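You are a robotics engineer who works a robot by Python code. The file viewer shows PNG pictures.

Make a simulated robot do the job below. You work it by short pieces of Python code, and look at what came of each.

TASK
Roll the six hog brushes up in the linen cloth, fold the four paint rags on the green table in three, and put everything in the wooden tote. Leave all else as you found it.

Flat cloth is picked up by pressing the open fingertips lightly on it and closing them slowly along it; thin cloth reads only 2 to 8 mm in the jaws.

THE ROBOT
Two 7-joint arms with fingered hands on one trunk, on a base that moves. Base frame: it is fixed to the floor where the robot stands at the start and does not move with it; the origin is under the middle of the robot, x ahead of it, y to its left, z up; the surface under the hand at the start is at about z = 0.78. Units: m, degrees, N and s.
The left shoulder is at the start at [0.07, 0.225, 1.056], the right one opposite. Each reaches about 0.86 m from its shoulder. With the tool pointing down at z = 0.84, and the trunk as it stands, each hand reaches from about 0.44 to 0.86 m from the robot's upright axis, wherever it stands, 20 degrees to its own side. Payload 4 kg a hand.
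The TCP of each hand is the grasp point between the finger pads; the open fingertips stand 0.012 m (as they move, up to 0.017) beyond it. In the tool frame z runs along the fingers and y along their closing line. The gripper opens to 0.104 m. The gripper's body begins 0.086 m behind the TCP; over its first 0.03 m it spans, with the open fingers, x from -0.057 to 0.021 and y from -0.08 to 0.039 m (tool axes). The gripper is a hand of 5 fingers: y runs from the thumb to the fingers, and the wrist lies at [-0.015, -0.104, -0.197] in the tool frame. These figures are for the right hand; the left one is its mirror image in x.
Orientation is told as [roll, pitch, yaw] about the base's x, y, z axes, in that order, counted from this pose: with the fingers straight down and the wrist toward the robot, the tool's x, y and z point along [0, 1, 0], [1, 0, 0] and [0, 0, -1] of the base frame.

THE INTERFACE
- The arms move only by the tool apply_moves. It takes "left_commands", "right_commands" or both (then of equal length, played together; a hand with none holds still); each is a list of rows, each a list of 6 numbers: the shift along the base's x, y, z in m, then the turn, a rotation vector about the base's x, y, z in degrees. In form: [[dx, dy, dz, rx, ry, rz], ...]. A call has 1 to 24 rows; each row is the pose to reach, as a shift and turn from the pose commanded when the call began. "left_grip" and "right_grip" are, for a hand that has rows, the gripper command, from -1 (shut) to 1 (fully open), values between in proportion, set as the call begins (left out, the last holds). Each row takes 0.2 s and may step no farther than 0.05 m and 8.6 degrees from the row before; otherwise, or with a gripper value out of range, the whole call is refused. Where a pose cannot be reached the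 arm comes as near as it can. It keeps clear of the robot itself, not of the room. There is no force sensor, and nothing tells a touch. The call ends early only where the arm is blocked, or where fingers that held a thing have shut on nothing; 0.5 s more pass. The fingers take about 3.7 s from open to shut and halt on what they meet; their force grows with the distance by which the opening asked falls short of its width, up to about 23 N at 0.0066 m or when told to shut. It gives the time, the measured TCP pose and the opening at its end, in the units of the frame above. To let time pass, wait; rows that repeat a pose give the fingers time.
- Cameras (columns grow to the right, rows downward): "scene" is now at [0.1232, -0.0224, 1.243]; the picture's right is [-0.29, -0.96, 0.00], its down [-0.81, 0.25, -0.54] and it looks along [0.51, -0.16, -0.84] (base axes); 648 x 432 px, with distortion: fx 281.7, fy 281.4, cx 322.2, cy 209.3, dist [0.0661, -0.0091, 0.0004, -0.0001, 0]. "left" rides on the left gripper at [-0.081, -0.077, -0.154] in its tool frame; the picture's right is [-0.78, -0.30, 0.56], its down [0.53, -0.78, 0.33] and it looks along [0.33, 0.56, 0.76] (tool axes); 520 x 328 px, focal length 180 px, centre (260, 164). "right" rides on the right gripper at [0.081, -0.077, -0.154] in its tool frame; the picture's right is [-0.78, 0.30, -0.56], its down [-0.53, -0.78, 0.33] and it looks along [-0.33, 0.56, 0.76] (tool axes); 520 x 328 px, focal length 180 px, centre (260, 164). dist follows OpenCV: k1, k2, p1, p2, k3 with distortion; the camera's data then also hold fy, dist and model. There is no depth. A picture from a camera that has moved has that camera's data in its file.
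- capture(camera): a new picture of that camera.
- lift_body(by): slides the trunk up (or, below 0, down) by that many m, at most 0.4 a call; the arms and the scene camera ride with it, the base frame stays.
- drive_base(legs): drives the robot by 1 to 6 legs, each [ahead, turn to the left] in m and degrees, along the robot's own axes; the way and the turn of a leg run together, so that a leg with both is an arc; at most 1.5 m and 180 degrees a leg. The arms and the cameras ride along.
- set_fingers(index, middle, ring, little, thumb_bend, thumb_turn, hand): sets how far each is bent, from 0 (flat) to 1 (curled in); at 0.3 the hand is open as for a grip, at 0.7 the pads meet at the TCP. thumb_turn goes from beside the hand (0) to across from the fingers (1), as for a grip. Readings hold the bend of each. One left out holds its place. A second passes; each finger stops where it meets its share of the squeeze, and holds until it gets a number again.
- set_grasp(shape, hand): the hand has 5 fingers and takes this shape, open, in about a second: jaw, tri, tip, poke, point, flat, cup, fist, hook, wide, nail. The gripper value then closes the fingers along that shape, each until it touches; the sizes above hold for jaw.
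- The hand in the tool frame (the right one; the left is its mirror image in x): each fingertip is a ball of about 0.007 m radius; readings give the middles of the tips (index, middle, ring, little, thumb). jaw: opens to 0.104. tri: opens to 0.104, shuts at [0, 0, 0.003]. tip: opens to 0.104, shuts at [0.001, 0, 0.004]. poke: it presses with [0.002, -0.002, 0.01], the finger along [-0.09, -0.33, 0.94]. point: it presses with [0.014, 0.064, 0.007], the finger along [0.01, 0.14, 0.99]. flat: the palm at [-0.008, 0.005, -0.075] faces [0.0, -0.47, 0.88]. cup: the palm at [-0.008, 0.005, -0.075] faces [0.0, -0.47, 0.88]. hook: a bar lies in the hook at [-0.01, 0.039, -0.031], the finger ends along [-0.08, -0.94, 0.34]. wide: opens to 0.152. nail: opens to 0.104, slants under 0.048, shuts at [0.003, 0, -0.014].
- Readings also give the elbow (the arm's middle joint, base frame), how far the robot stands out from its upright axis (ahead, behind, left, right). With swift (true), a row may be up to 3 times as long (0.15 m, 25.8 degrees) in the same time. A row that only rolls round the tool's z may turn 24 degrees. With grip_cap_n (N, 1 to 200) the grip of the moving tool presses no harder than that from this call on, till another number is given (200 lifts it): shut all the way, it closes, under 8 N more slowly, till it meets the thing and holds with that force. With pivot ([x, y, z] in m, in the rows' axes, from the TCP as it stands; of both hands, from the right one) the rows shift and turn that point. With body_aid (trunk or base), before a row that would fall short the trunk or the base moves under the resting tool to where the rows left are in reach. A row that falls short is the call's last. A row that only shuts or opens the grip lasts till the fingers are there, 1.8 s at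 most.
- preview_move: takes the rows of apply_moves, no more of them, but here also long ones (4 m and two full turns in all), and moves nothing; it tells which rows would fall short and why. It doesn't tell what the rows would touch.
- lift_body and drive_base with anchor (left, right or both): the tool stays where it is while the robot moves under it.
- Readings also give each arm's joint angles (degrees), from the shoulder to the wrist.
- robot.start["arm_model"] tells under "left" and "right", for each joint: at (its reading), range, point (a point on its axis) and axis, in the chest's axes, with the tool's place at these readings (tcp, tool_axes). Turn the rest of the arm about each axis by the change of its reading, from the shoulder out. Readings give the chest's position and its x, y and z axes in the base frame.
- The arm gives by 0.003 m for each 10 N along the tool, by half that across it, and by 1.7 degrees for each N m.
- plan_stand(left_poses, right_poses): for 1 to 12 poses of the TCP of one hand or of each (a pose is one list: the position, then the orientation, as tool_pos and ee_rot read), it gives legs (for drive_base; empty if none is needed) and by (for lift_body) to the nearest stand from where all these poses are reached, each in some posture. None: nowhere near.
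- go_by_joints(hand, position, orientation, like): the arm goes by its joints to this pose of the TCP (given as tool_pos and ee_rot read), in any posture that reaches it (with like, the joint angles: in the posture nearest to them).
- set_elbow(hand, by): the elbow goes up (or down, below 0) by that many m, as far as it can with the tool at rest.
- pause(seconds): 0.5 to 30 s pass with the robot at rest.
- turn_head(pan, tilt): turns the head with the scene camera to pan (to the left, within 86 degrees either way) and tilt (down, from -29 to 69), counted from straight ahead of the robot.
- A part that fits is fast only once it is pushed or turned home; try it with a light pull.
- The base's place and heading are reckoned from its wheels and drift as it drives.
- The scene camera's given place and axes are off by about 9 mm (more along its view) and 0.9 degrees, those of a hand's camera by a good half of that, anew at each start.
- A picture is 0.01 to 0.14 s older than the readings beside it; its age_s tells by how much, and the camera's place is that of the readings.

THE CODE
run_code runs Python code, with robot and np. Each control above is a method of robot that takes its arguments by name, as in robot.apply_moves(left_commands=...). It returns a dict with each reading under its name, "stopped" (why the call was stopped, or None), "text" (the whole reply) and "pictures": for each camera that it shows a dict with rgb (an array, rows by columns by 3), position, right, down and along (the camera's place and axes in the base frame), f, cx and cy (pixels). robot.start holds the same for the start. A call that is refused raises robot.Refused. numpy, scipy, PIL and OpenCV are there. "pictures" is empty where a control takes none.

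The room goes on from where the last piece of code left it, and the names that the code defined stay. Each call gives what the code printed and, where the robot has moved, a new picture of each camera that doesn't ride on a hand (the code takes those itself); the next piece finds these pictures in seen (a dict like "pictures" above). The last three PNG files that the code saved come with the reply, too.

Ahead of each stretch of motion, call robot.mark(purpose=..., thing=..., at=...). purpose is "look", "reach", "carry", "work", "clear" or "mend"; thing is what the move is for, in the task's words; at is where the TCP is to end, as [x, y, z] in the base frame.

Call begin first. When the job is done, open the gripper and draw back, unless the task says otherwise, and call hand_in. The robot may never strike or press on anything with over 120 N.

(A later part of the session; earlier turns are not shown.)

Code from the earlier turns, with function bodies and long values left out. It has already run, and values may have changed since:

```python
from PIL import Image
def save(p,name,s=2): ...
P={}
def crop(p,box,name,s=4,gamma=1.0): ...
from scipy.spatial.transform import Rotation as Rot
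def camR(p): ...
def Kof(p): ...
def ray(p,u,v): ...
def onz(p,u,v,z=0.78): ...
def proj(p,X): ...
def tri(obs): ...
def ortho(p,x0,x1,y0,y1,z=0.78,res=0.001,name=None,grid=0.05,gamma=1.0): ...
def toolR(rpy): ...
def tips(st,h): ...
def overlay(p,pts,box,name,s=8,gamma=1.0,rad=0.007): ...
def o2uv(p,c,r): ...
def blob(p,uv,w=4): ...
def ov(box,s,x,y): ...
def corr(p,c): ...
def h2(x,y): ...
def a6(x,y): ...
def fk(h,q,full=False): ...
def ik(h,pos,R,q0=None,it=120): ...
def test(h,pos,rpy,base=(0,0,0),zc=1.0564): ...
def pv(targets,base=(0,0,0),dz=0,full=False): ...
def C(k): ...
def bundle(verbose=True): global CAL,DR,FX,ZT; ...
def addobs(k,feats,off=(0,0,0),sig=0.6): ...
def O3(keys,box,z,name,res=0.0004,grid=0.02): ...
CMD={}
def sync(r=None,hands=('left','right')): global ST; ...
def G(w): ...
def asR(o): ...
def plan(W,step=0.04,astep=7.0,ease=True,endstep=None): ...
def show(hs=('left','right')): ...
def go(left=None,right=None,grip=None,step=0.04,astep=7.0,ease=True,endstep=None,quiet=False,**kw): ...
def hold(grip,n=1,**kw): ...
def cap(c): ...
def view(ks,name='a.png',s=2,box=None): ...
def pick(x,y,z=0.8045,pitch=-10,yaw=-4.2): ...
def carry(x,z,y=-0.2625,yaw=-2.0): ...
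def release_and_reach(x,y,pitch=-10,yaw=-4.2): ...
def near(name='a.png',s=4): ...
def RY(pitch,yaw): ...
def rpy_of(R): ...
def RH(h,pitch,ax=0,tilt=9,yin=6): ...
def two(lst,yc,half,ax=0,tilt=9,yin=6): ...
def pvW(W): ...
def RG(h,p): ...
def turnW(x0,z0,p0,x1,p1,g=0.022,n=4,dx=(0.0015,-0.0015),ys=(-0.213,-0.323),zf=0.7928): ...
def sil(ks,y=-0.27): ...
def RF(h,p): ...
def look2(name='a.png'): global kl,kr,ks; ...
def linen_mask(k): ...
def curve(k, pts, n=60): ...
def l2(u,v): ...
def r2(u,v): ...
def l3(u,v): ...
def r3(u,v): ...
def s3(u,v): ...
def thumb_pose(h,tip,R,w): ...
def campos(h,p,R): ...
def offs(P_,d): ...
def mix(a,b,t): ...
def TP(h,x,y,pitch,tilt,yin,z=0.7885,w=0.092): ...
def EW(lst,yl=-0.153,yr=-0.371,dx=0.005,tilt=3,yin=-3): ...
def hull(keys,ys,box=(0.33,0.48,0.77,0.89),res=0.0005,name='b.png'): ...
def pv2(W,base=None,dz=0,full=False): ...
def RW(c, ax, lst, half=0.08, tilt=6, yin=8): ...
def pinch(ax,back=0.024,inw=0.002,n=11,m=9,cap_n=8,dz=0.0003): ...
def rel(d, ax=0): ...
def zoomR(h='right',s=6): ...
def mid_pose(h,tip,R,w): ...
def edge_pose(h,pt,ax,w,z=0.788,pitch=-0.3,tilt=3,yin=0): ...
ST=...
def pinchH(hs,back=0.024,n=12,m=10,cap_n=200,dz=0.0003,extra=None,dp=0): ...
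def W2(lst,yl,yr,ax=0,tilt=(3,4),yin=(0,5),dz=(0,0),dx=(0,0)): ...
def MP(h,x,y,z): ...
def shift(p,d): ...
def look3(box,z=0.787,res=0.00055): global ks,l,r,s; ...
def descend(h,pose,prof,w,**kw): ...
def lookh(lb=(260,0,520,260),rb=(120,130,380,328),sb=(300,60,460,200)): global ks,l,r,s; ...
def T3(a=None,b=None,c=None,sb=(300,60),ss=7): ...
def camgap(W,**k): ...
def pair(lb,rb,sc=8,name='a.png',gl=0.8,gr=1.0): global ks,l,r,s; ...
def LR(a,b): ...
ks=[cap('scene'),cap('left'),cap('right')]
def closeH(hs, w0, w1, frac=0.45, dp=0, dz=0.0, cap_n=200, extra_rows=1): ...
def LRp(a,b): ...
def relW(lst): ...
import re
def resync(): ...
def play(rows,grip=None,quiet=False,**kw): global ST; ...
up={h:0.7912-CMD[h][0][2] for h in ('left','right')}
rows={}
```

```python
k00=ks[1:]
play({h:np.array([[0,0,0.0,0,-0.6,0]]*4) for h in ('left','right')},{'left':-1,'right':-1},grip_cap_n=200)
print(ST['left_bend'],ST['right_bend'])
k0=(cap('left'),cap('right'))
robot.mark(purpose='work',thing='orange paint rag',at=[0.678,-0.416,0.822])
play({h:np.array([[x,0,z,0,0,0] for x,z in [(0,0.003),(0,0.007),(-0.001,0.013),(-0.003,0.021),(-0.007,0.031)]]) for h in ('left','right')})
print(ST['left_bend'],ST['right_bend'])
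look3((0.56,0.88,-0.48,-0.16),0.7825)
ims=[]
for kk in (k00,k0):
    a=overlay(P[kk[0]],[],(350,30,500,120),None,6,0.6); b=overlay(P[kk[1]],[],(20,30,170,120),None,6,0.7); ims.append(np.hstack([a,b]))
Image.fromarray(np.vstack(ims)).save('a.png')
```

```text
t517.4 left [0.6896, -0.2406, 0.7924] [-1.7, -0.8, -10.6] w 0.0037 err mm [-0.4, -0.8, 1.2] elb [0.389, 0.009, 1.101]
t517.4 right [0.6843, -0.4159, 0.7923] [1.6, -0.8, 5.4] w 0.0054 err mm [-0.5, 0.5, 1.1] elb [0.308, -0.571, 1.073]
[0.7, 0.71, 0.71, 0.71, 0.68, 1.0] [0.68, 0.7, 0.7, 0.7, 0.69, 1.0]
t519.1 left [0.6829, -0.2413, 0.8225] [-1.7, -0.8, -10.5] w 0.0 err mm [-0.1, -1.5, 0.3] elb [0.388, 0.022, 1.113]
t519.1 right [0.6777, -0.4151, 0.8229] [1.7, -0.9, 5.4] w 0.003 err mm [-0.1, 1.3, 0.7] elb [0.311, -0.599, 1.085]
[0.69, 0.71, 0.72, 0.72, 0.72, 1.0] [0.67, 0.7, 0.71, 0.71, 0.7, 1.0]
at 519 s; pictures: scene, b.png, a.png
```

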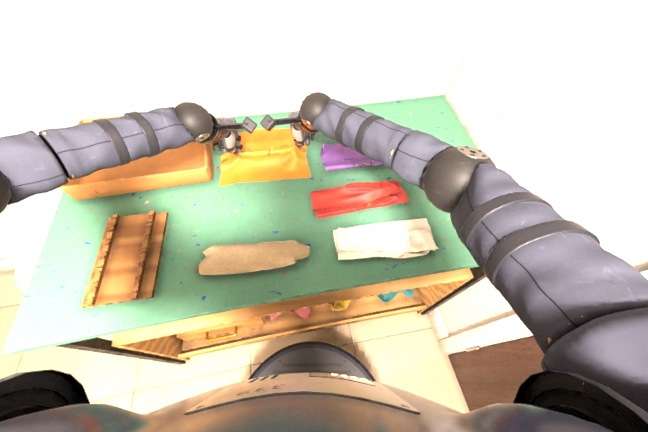

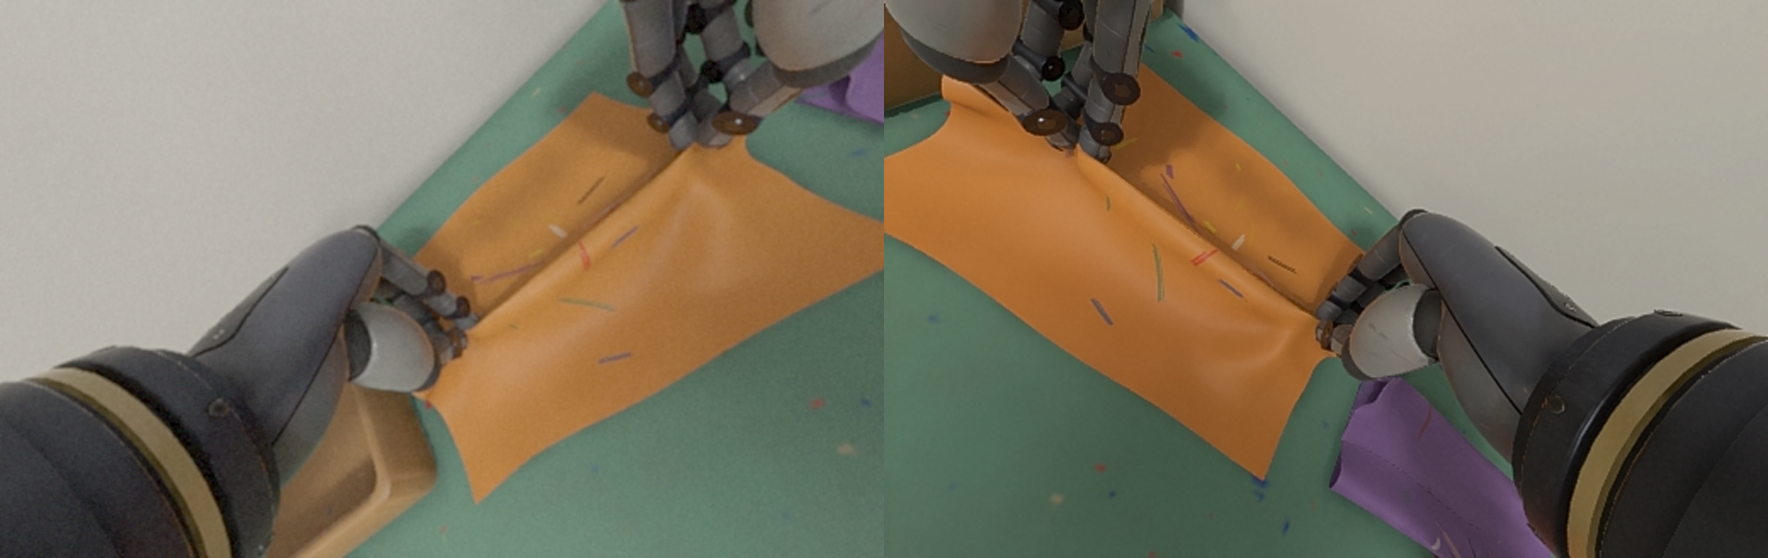

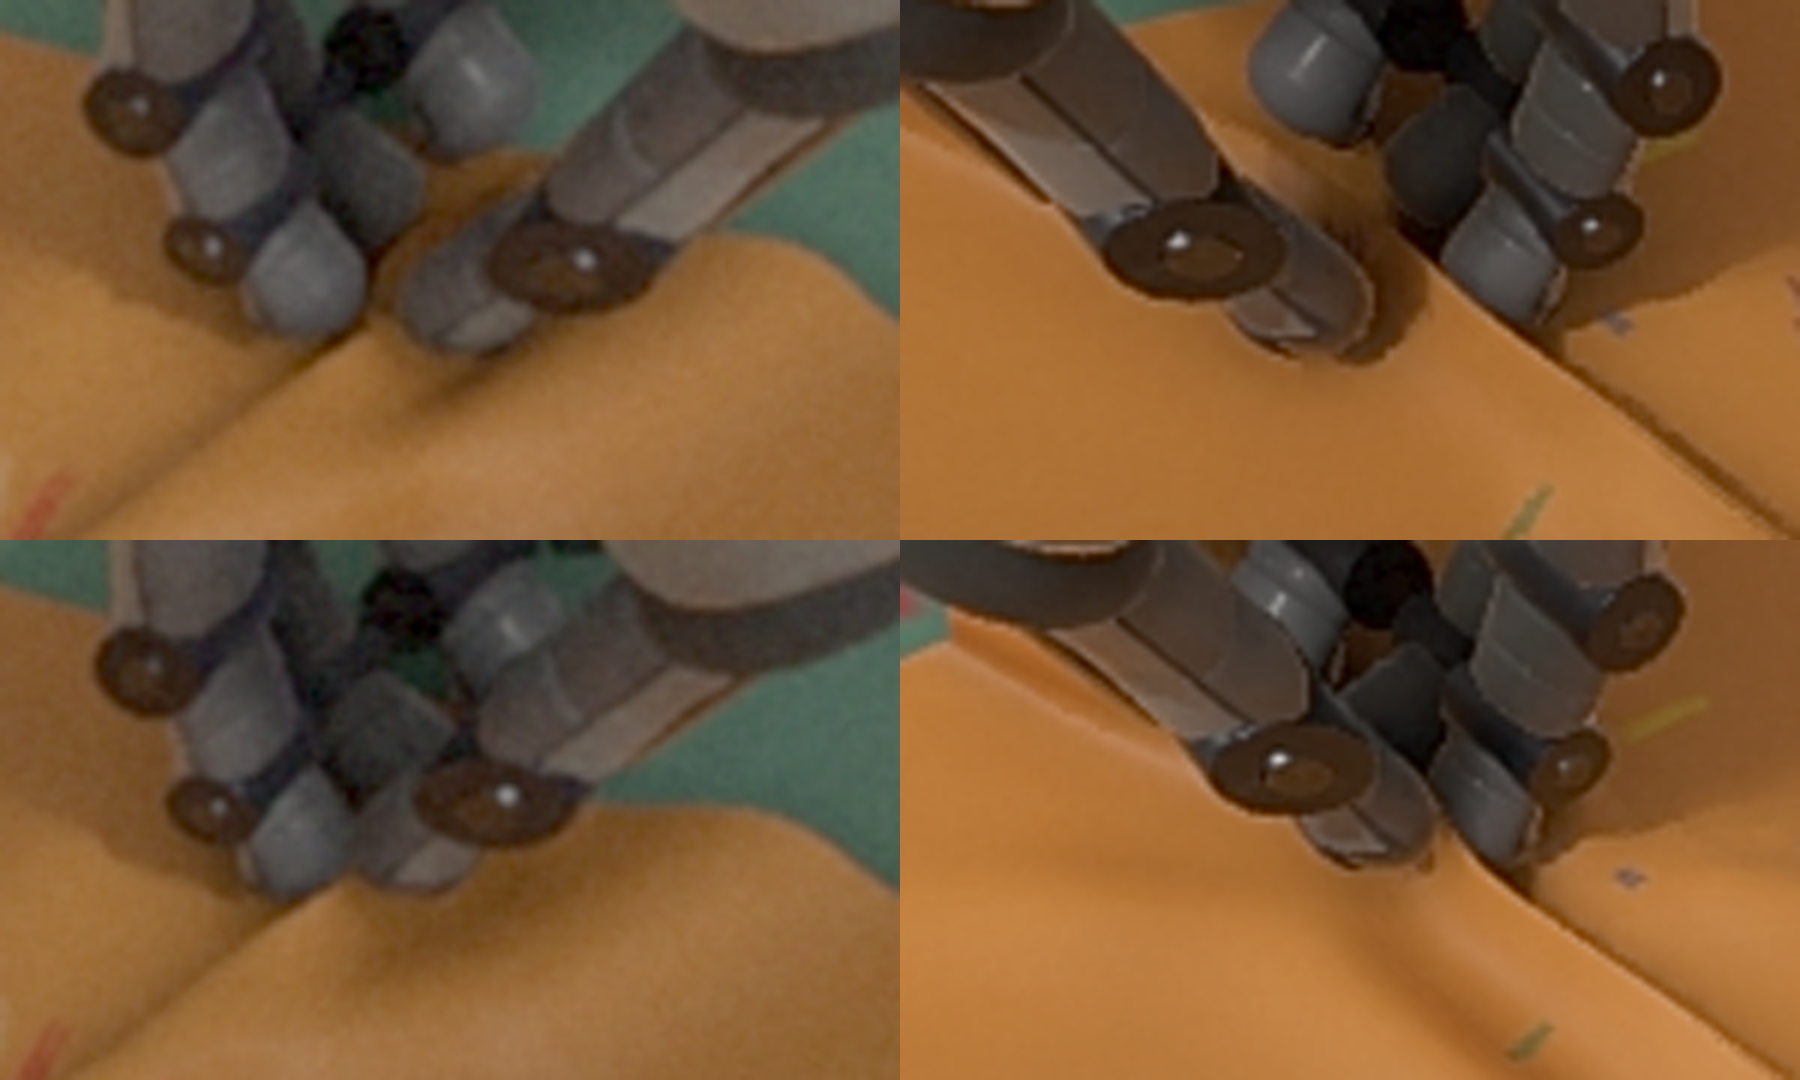

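```python
W=relW([(-0.008,0.86,-1),(-0.035,0.886,-2),(-0.10,0.892,-3)])
W['left']=[offs(p,[0,-0.001,0]) for p in W['left']]; W['right']=[offs(p,[0,0.001,0]) for p in W['right']]
robot.mark(purpose='work',thing='orange paint rag',at=list(W['right'][-1][0]))
go(**W,step=0.014)
look3((0.50,0.78,-0.48,-0.16),0.7825)
```

```text
t522.4 left [0.5833, -0.2381, 0.893] [-1.6, -3.6, -10.8] w 0.0 err mm [0.2, -2.0, 1.0] elb [0.357, 0.086, 1.142]
t522.4 right [0.5773, -0.4088, 0.8923] [1.7, -3.3, 5.4] w 0.0016 err mm [-0.6, 1.9, 0.3] elb [0.283, -0.693, 1.092]
at 523 s; pictures: scene, a.png, b.png
```

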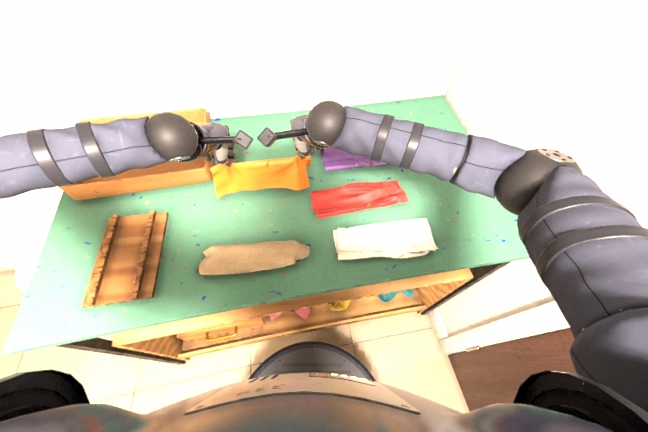

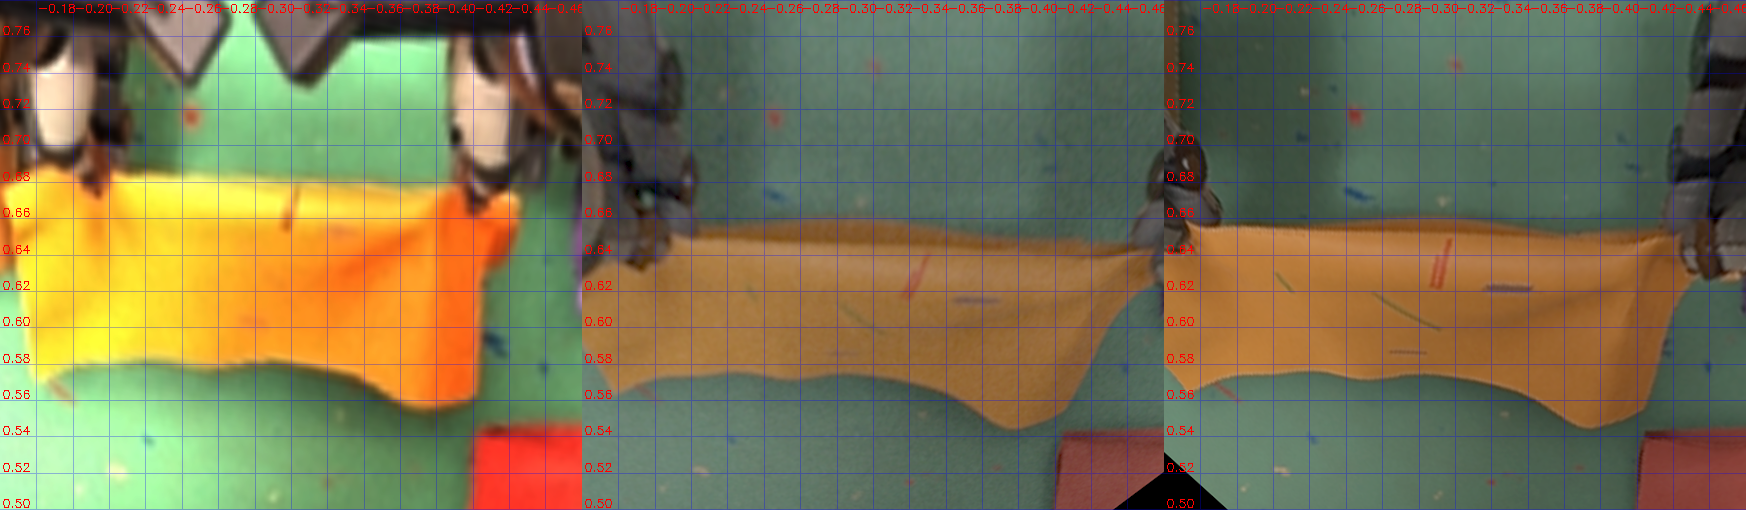

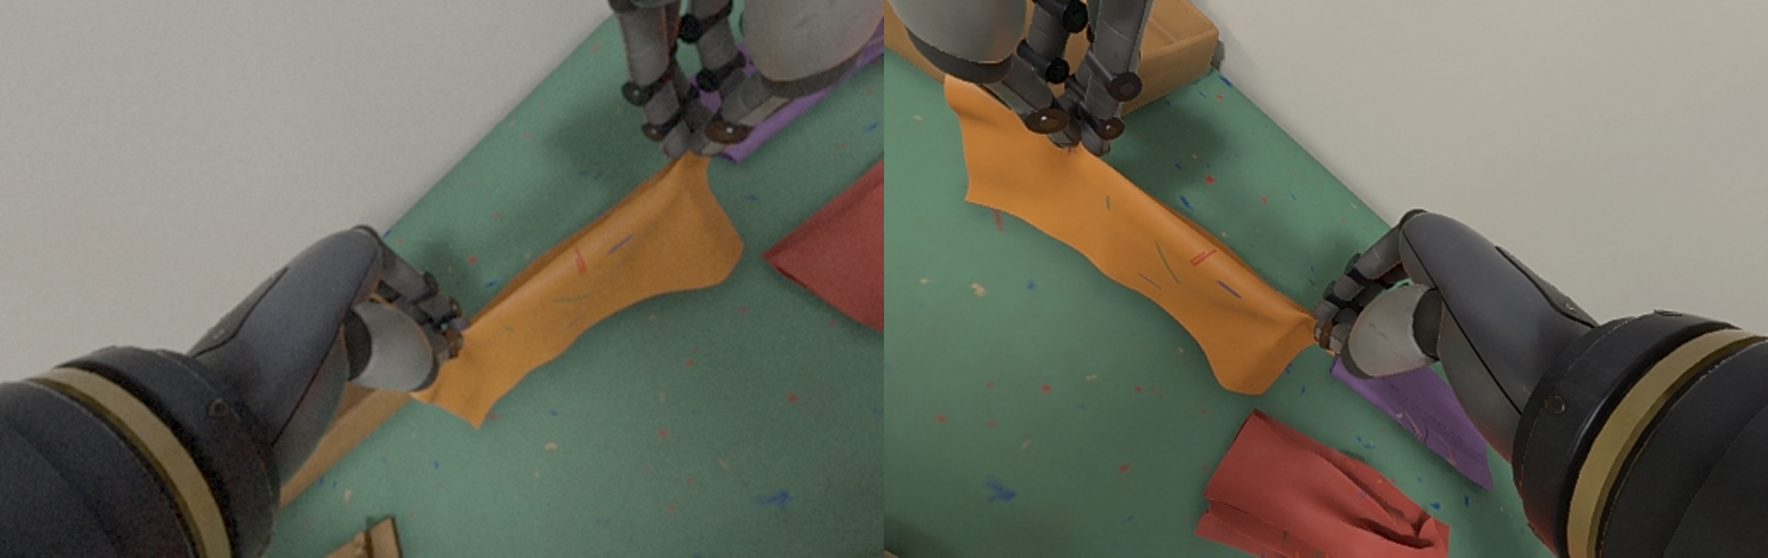

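```python
W=relW([(0.007,0.868,1),(0.028,0.846,3),(0.053,0.821,5),(0.07,0.802,7)])
W['left']=[offs(p,[0,-0.0015,0]) for p in W['left']]; W['right']=[offs(p,[0,0.0015,0]) for p in W['right']]
print(pv2(W),camgap(W)[0].min())
robot.mark(purpose='work',thing='orange paint rag',at=list(W['right'][-1][0]))
go(**W,step=0.012)
look3((0.50,0.74,-0.48,-0.16),0.787)
```

```text
every row is in reach 0.043
t526.6 left [0.6531, -0.2419, 0.8025] [-2.5, 3.2, -10.9] w 0.0 err mm [0.1, -1.0, 0.5] elb [0.385, 0.028, 1.111]
t526.6 right [0.6476, -0.411, 0.8028] [2.7, 3.2, 5.5] w 0.0016 err mm [-0.2, 1.5, 0.8] elb [0.304, -0.61, 1.074]
at 527 s; pictures: scene, a.png, b.png
```

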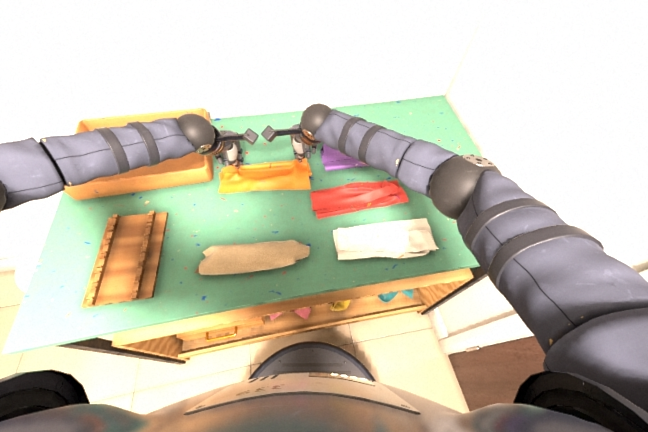

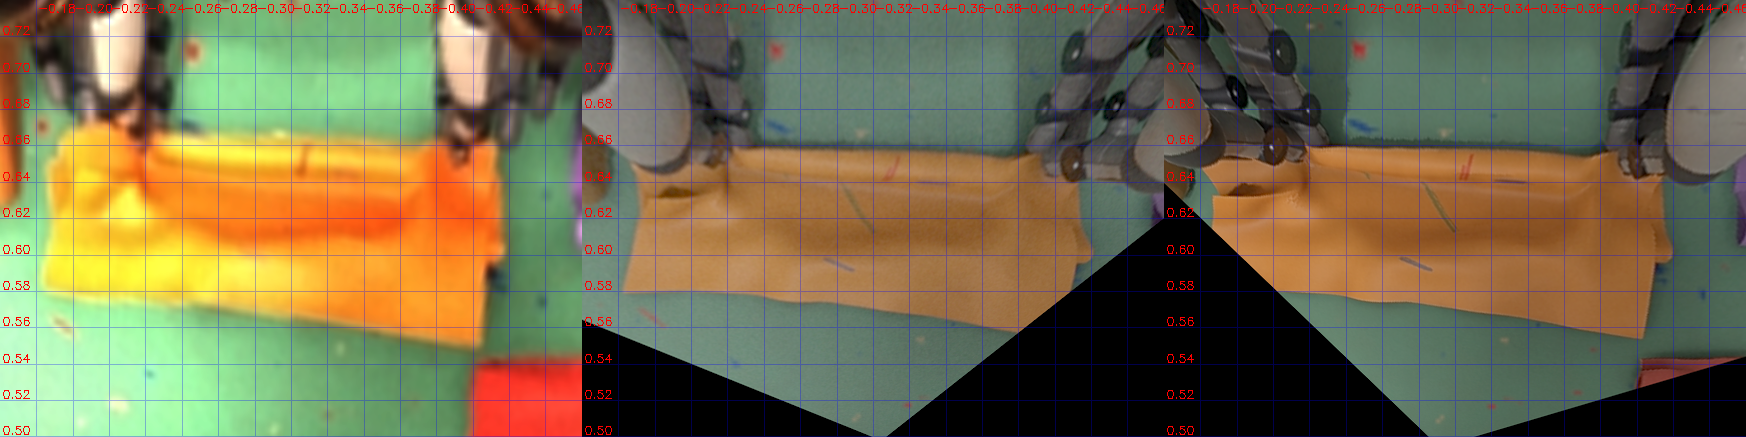

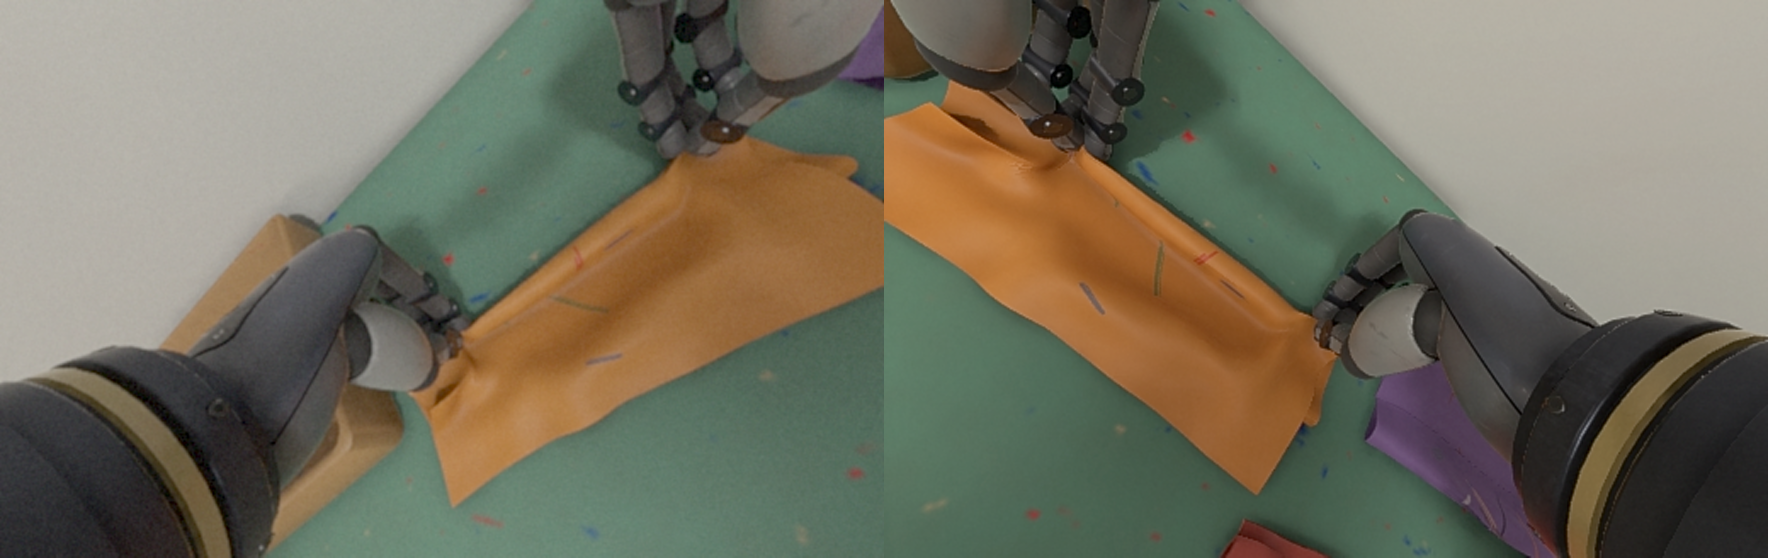

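```python
robot.mark(purpose='mend',thing='orange paint rag',at=[0.54,-0.385,0.80])
play({h:np.array([[0.001,0,0.001,0,0,0],[0.002,0,0.003,0,0,0],[0.003,0,0.006,0,0,0],[0.003,0,0.012,0,0,0]]) for h in ('left','right')},{'left':G(0.052),'right':G(0.052)},quiet=True)
w=0.052; Rl=RH('left',13,-3,6,6); Rr=RH('right',13,-3,6,6)
def MP(h,x,y,z): return mid_pose(h,[x,y,z],Rl if h=='left' else Rr,w)
W={'left':[offs(mix(CMD['left'],MP('left',0.59,-0.218,0.80),0.4),[0,0,0.02]),MP('left',0.592,-0.218,0.808),MP('left',0.589,-0.218,0.7872)],
   'right':[offs(mix(CMD['right'],MP('right',0.57,-0.402,0.80),0.4),[0,0,0.02]),MP('right',0.574,-0.402,0.808),MP('right',0.571,-0.402,0.7872)]}
print(pv2(W),camgap(W)[0].min())
go(**W,step=0.02,endstep=0.004)
print(tips(ST,'left')[:3].round(4)); print(tips(ST,'right')[:3].round(4))
look3((0.44,0.72,-0.48,-0.16),0.785)
```

```text
every row is in reach 0.045
t530.1 left [0.5567, -0.2236, 0.8001] [-7.3, 12.1, -9.1] w 0.0514 err mm [0.5, -0.3, 0.5] elb [0.356, 0.078, 1.117]
t530.1 right [0.5394, -0.3927, 0.8011] [7.6, 12.3, 3.1] w 0.0515 err mm [0.5, 0.6, 1.5] elb [0.277, -0.667, 1.057]
[[ 0.5872 -0.2349  0.7894]
 [ 0.5886 -0.2178  0.7897]
 [ 0.5924 -0.2008  0.7893]]
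[[ 0.5706 -0.3841  0.791 ]
 [ 0.571  -0.4002  0.7884]
 [ 0.5741 -0.4175  0.7895]]
at 530 s; pictures: scene, a.png, b.png
```

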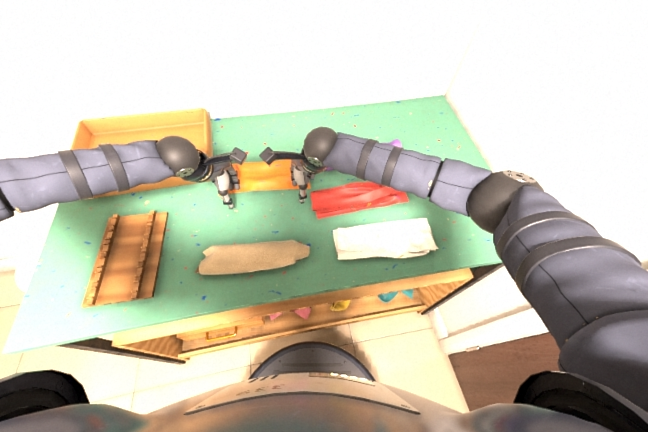

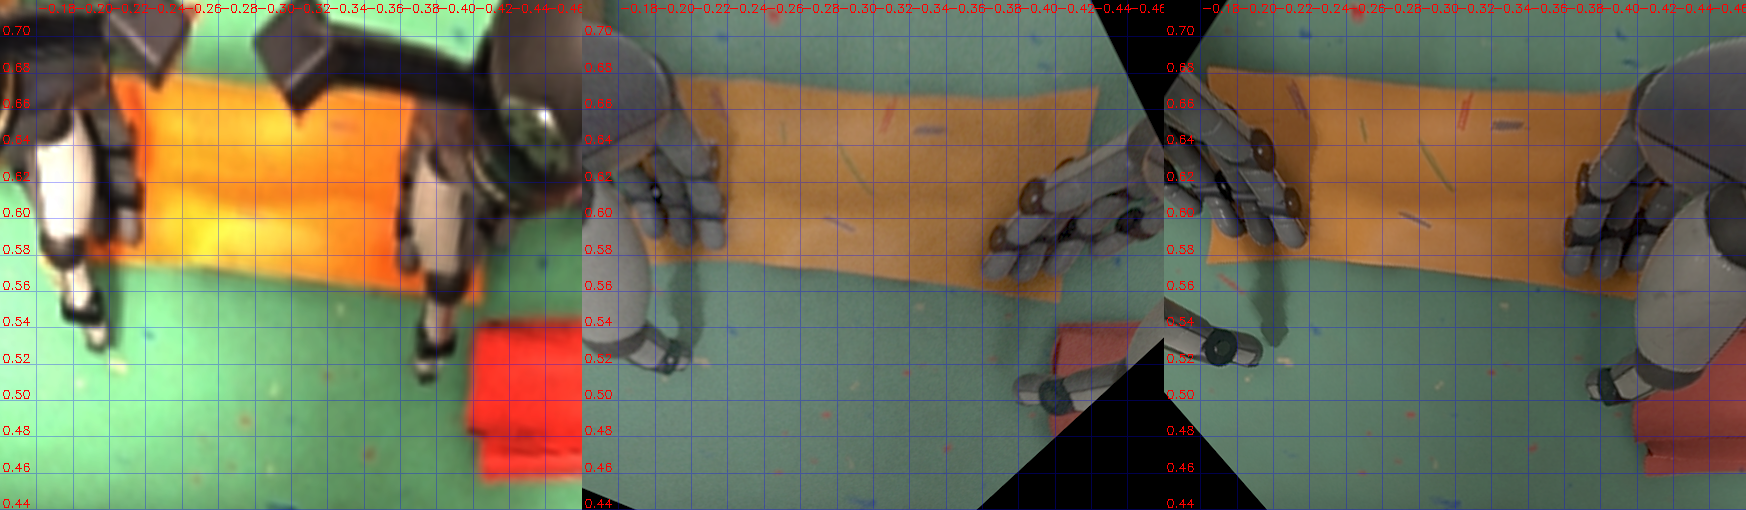

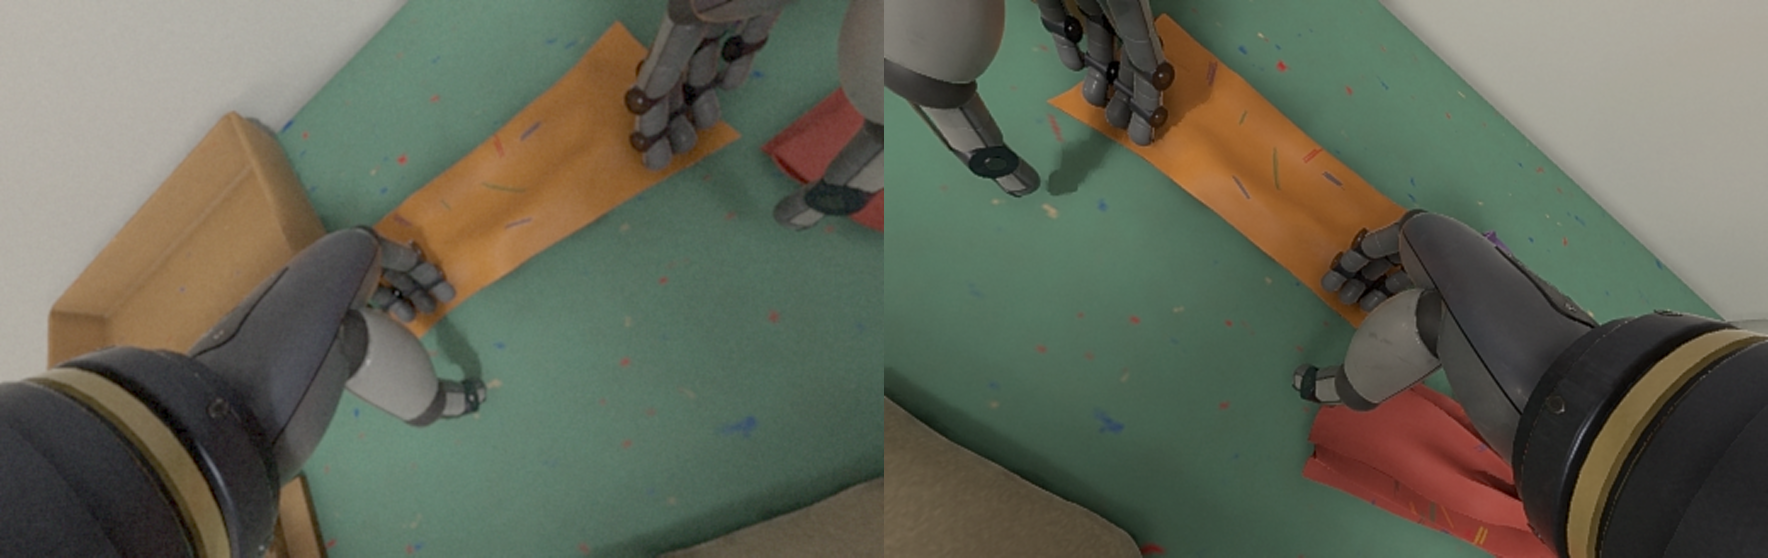

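```python
print(tips(ST,'right').round(3))
def dr(h,lst,droll=0):
    p,R=CMD[h]; return [(p+np.array(d),Rot.from_euler('x',droll,degrees=True).as_matrix()@R) for d in lst]
W={'left':dr('left',[(-0.012,0.010,-0.001),(-0.035,0.021,-0.001),(-0.098,0.024,-0.001)],2),
   'right':dr('right',[(-0.010,0.010,-0.0003),(-0.03,0.021,-0.0003),(-0.085,0.024,-0.0003)],-2)}
print(camgap(W)[0].min())
go(**W,step=0.010)
print(tips(ST,'left').round(4)); print(tips(ST,'right').round(4))
look3((0.42,0.72,-0.46,-0.14),0.783)
```

```text
[[ 0.571 -0.384  0.791]
 [ 0.571 -0.4    0.788]
 [ 0.574 -0.418  0.789]
 [ 0.578 -0.435  0.8  ]
 [ 0.505 -0.394  0.806]]
0.046
t533.0 left [0.4606, -0.1992, 0.8] [-5.3, 12.1, -8.7] w 0.0515 err mm [2.4, 0.1, 1.4] elb [0.318, 0.121, 1.12]
t533.0 right [0.4549, -0.3691, 0.8004] [5.2, 12.1, 2.6] w 0.0515 err mm [1.0, 0.2, 1.1] elb [0.262, -0.684, 1.045]
[[ 0.4911 -0.2101  0.789 ]
 [ 0.4931 -0.1934  0.7878]
 [ 0.4964 -0.1761  0.7902]
 [ 0.5029 -0.1628  0.8009]
 [ 0.4273 -0.1949  0.805 ]]
[[ 0.4861 -0.3609  0.7902]
 [ 0.4854 -0.3781  0.7886]
 [ 0.4896 -0.3944  0.79  ]
 [ 0.4936 -0.4111  0.8013]
 [ 0.4209 -0.3701  0.8048]]
at 533 s; pictures: scene, a.png, b.png
```

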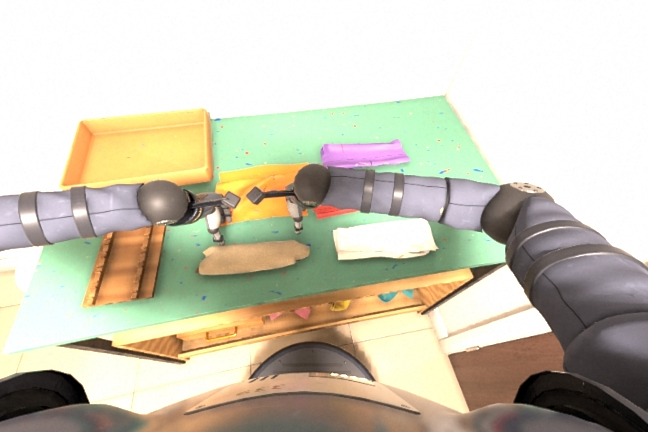

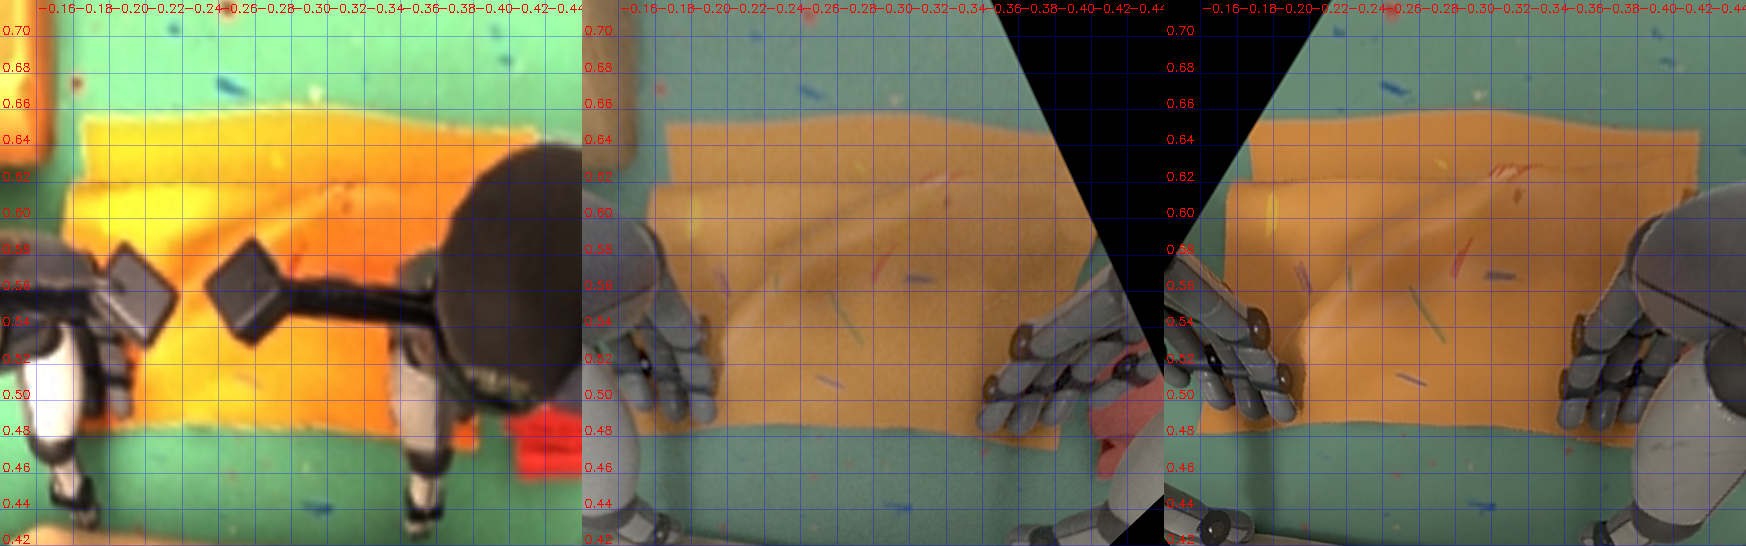

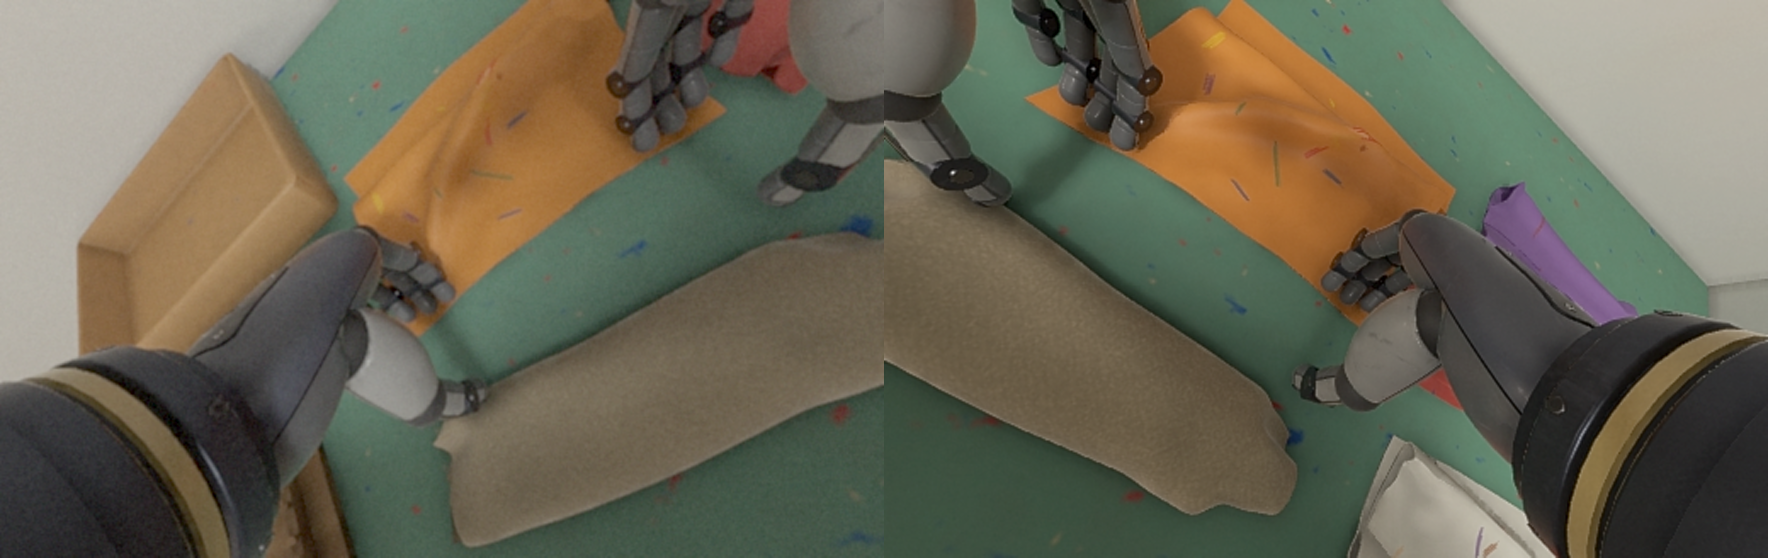

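```python
cO=(0.482,-0.297); axO=-2.5; AX=-2.5; w=0.052
W=RW(cO,axO,[(0.03,0.815,6),(0.063,0.805,0),(0.066,0.7912,0.0)],half=0.09,tilt=2,yin=5)
for h in W: W[h]=[offs(CMD[h],[0.001,0,0.009])]+W[h]
print(camgap(W)[0].min(),pv2(W))
robot.mark(purpose='reach',thing='orange paint rag',at=list(W['right'][-1][0]))
go(**W,step=0.02,endstep=0.004)
print(tips(ST,'left').round(4)); print(tips(ST,'right').round(4))
look3((0.44,0.70,-0.46,-0.14),0.783)
```

```text
0.043 every row is in reach
t535.1 left [0.5525, -0.21, 0.7936] [-2.1, -0.5, -7.5] w 0.0515 err mm [0.6, -0.0, 2.4] elb [0.339, 0.092, 1.105]
t535.1 right [0.5443, -0.3893, 0.7931] [1.9, 0.1, 2.7] w 0.0518 err mm [0.3, 0.5, 1.9] elb [0.271, -0.669, 1.049]
[[ 0.5849 -0.2203  0.7895]
 [ 0.5859 -0.204   0.7902]
 [ 0.5891 -0.1862  0.7925]
 [ 0.5929 -0.1731  0.8048]
 [ 0.5188 -0.2063  0.7911]]
[[ 0.5769 -0.3812  0.7893]
 [ 0.5776 -0.399   0.7886]
 [ 0.5805 -0.4146  0.7914]
 [ 0.5821 -0.4308  0.8041]
 [ 0.5101 -0.3905  0.7903]]
at 535 s; pictures: scene, a.png, b.png
```

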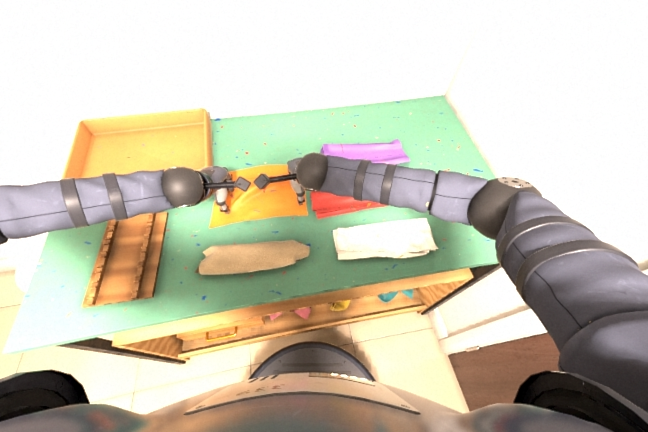

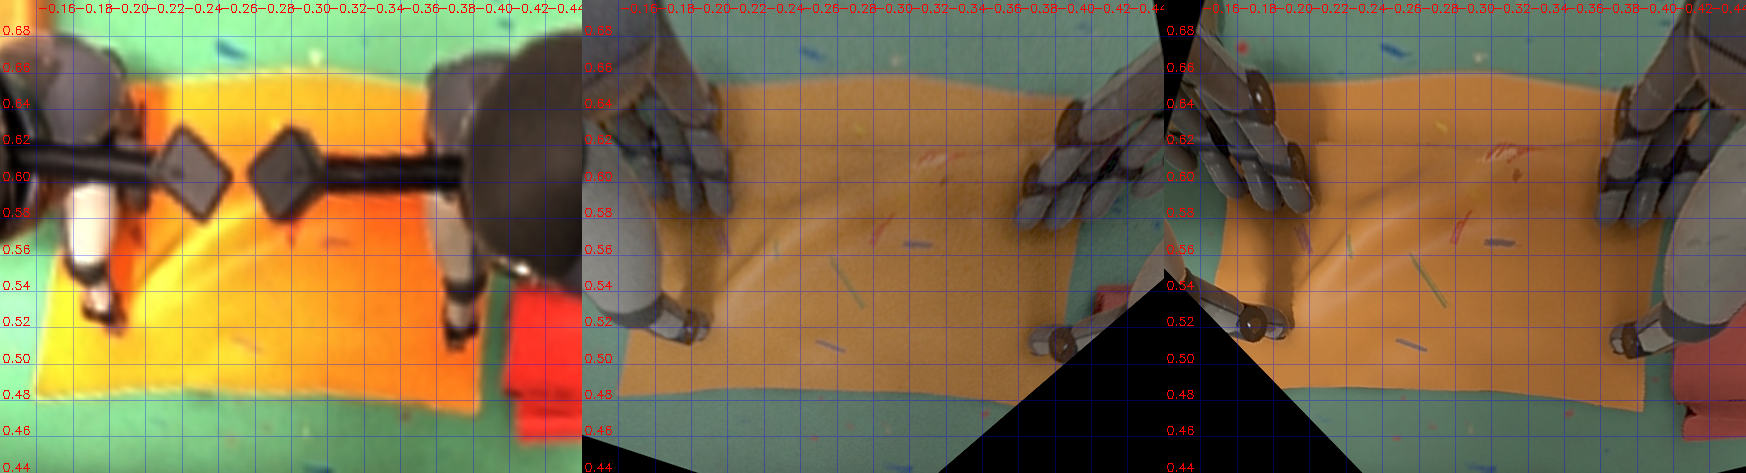

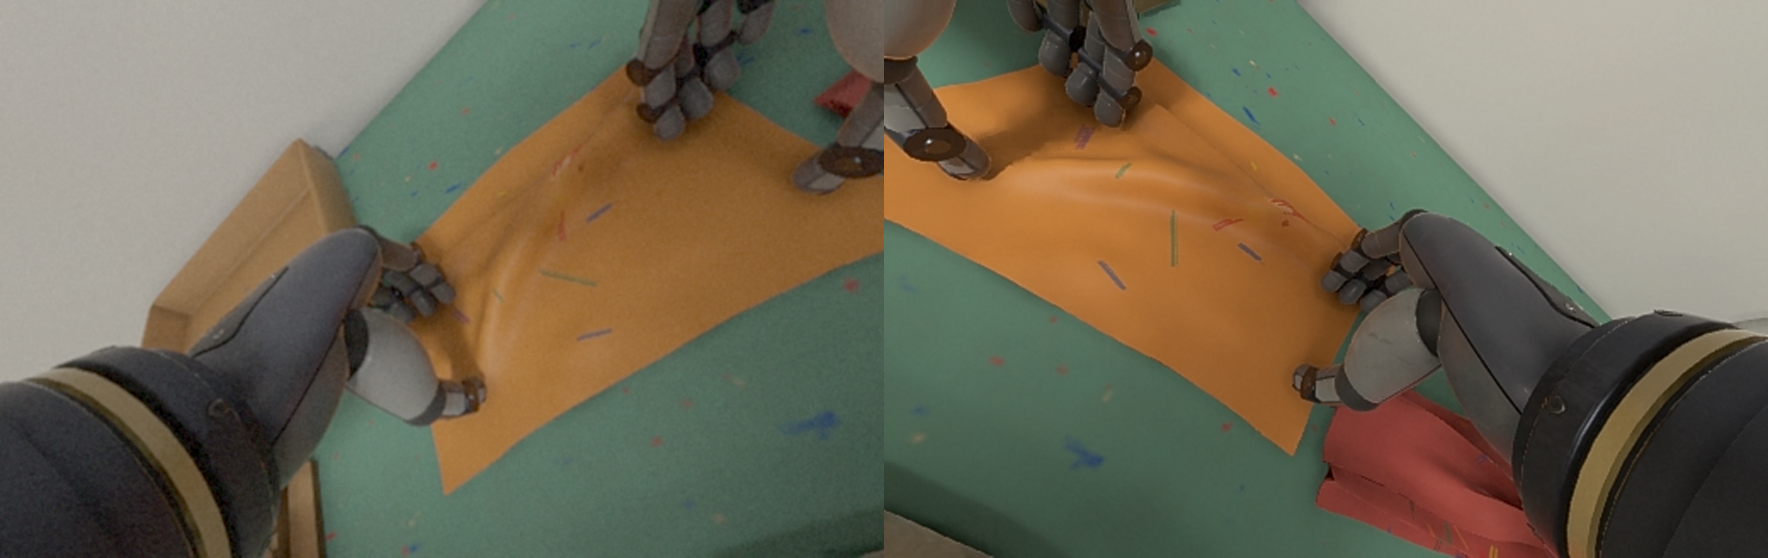

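```python
closeH(['left','right'],0.052,0.026,dp={'left':-0.3,'right':-0.4},extra_rows=0)
print(tips(ST,'left').round(4)); print(tips(ST,'right').round(4))
look3((0.44,0.70,-0.46,-0.14),0.783)
```

```text
t536.7 left [0.5403, -0.2088, 0.7919] [-2.1, -0.5, -7.5] w 0.0154 err mm [0.0, -0.4, 0.7] elb [0.334, 0.096, 1.103]
t536.7 right [0.5321, -0.3898, 0.7917] [1.9, -0.3, 2.7] w 0.0162 err mm [-0.2, 0.5, 0.5] elb [0.266, -0.675, 1.045]
[[ 0.5504 -0.2157  0.7894]
 [ 0.5565 -0.2     0.7893]
 [ 0.5553 -0.1825  0.7915]
 [ 0.5587 -0.1666  0.8022]
 [ 0.5324 -0.2087  0.7905]]
[[ 0.5405 -0.3832  0.789 ]
 [ 0.5455 -0.3997  0.7894]
 [ 0.5443 -0.4163  0.7904]
 [ 0.5461 -0.4331  0.8021]
 [ 0.5253 -0.3886  0.7922]]
at 537 s; pictures: scene, a.png, b.png
```

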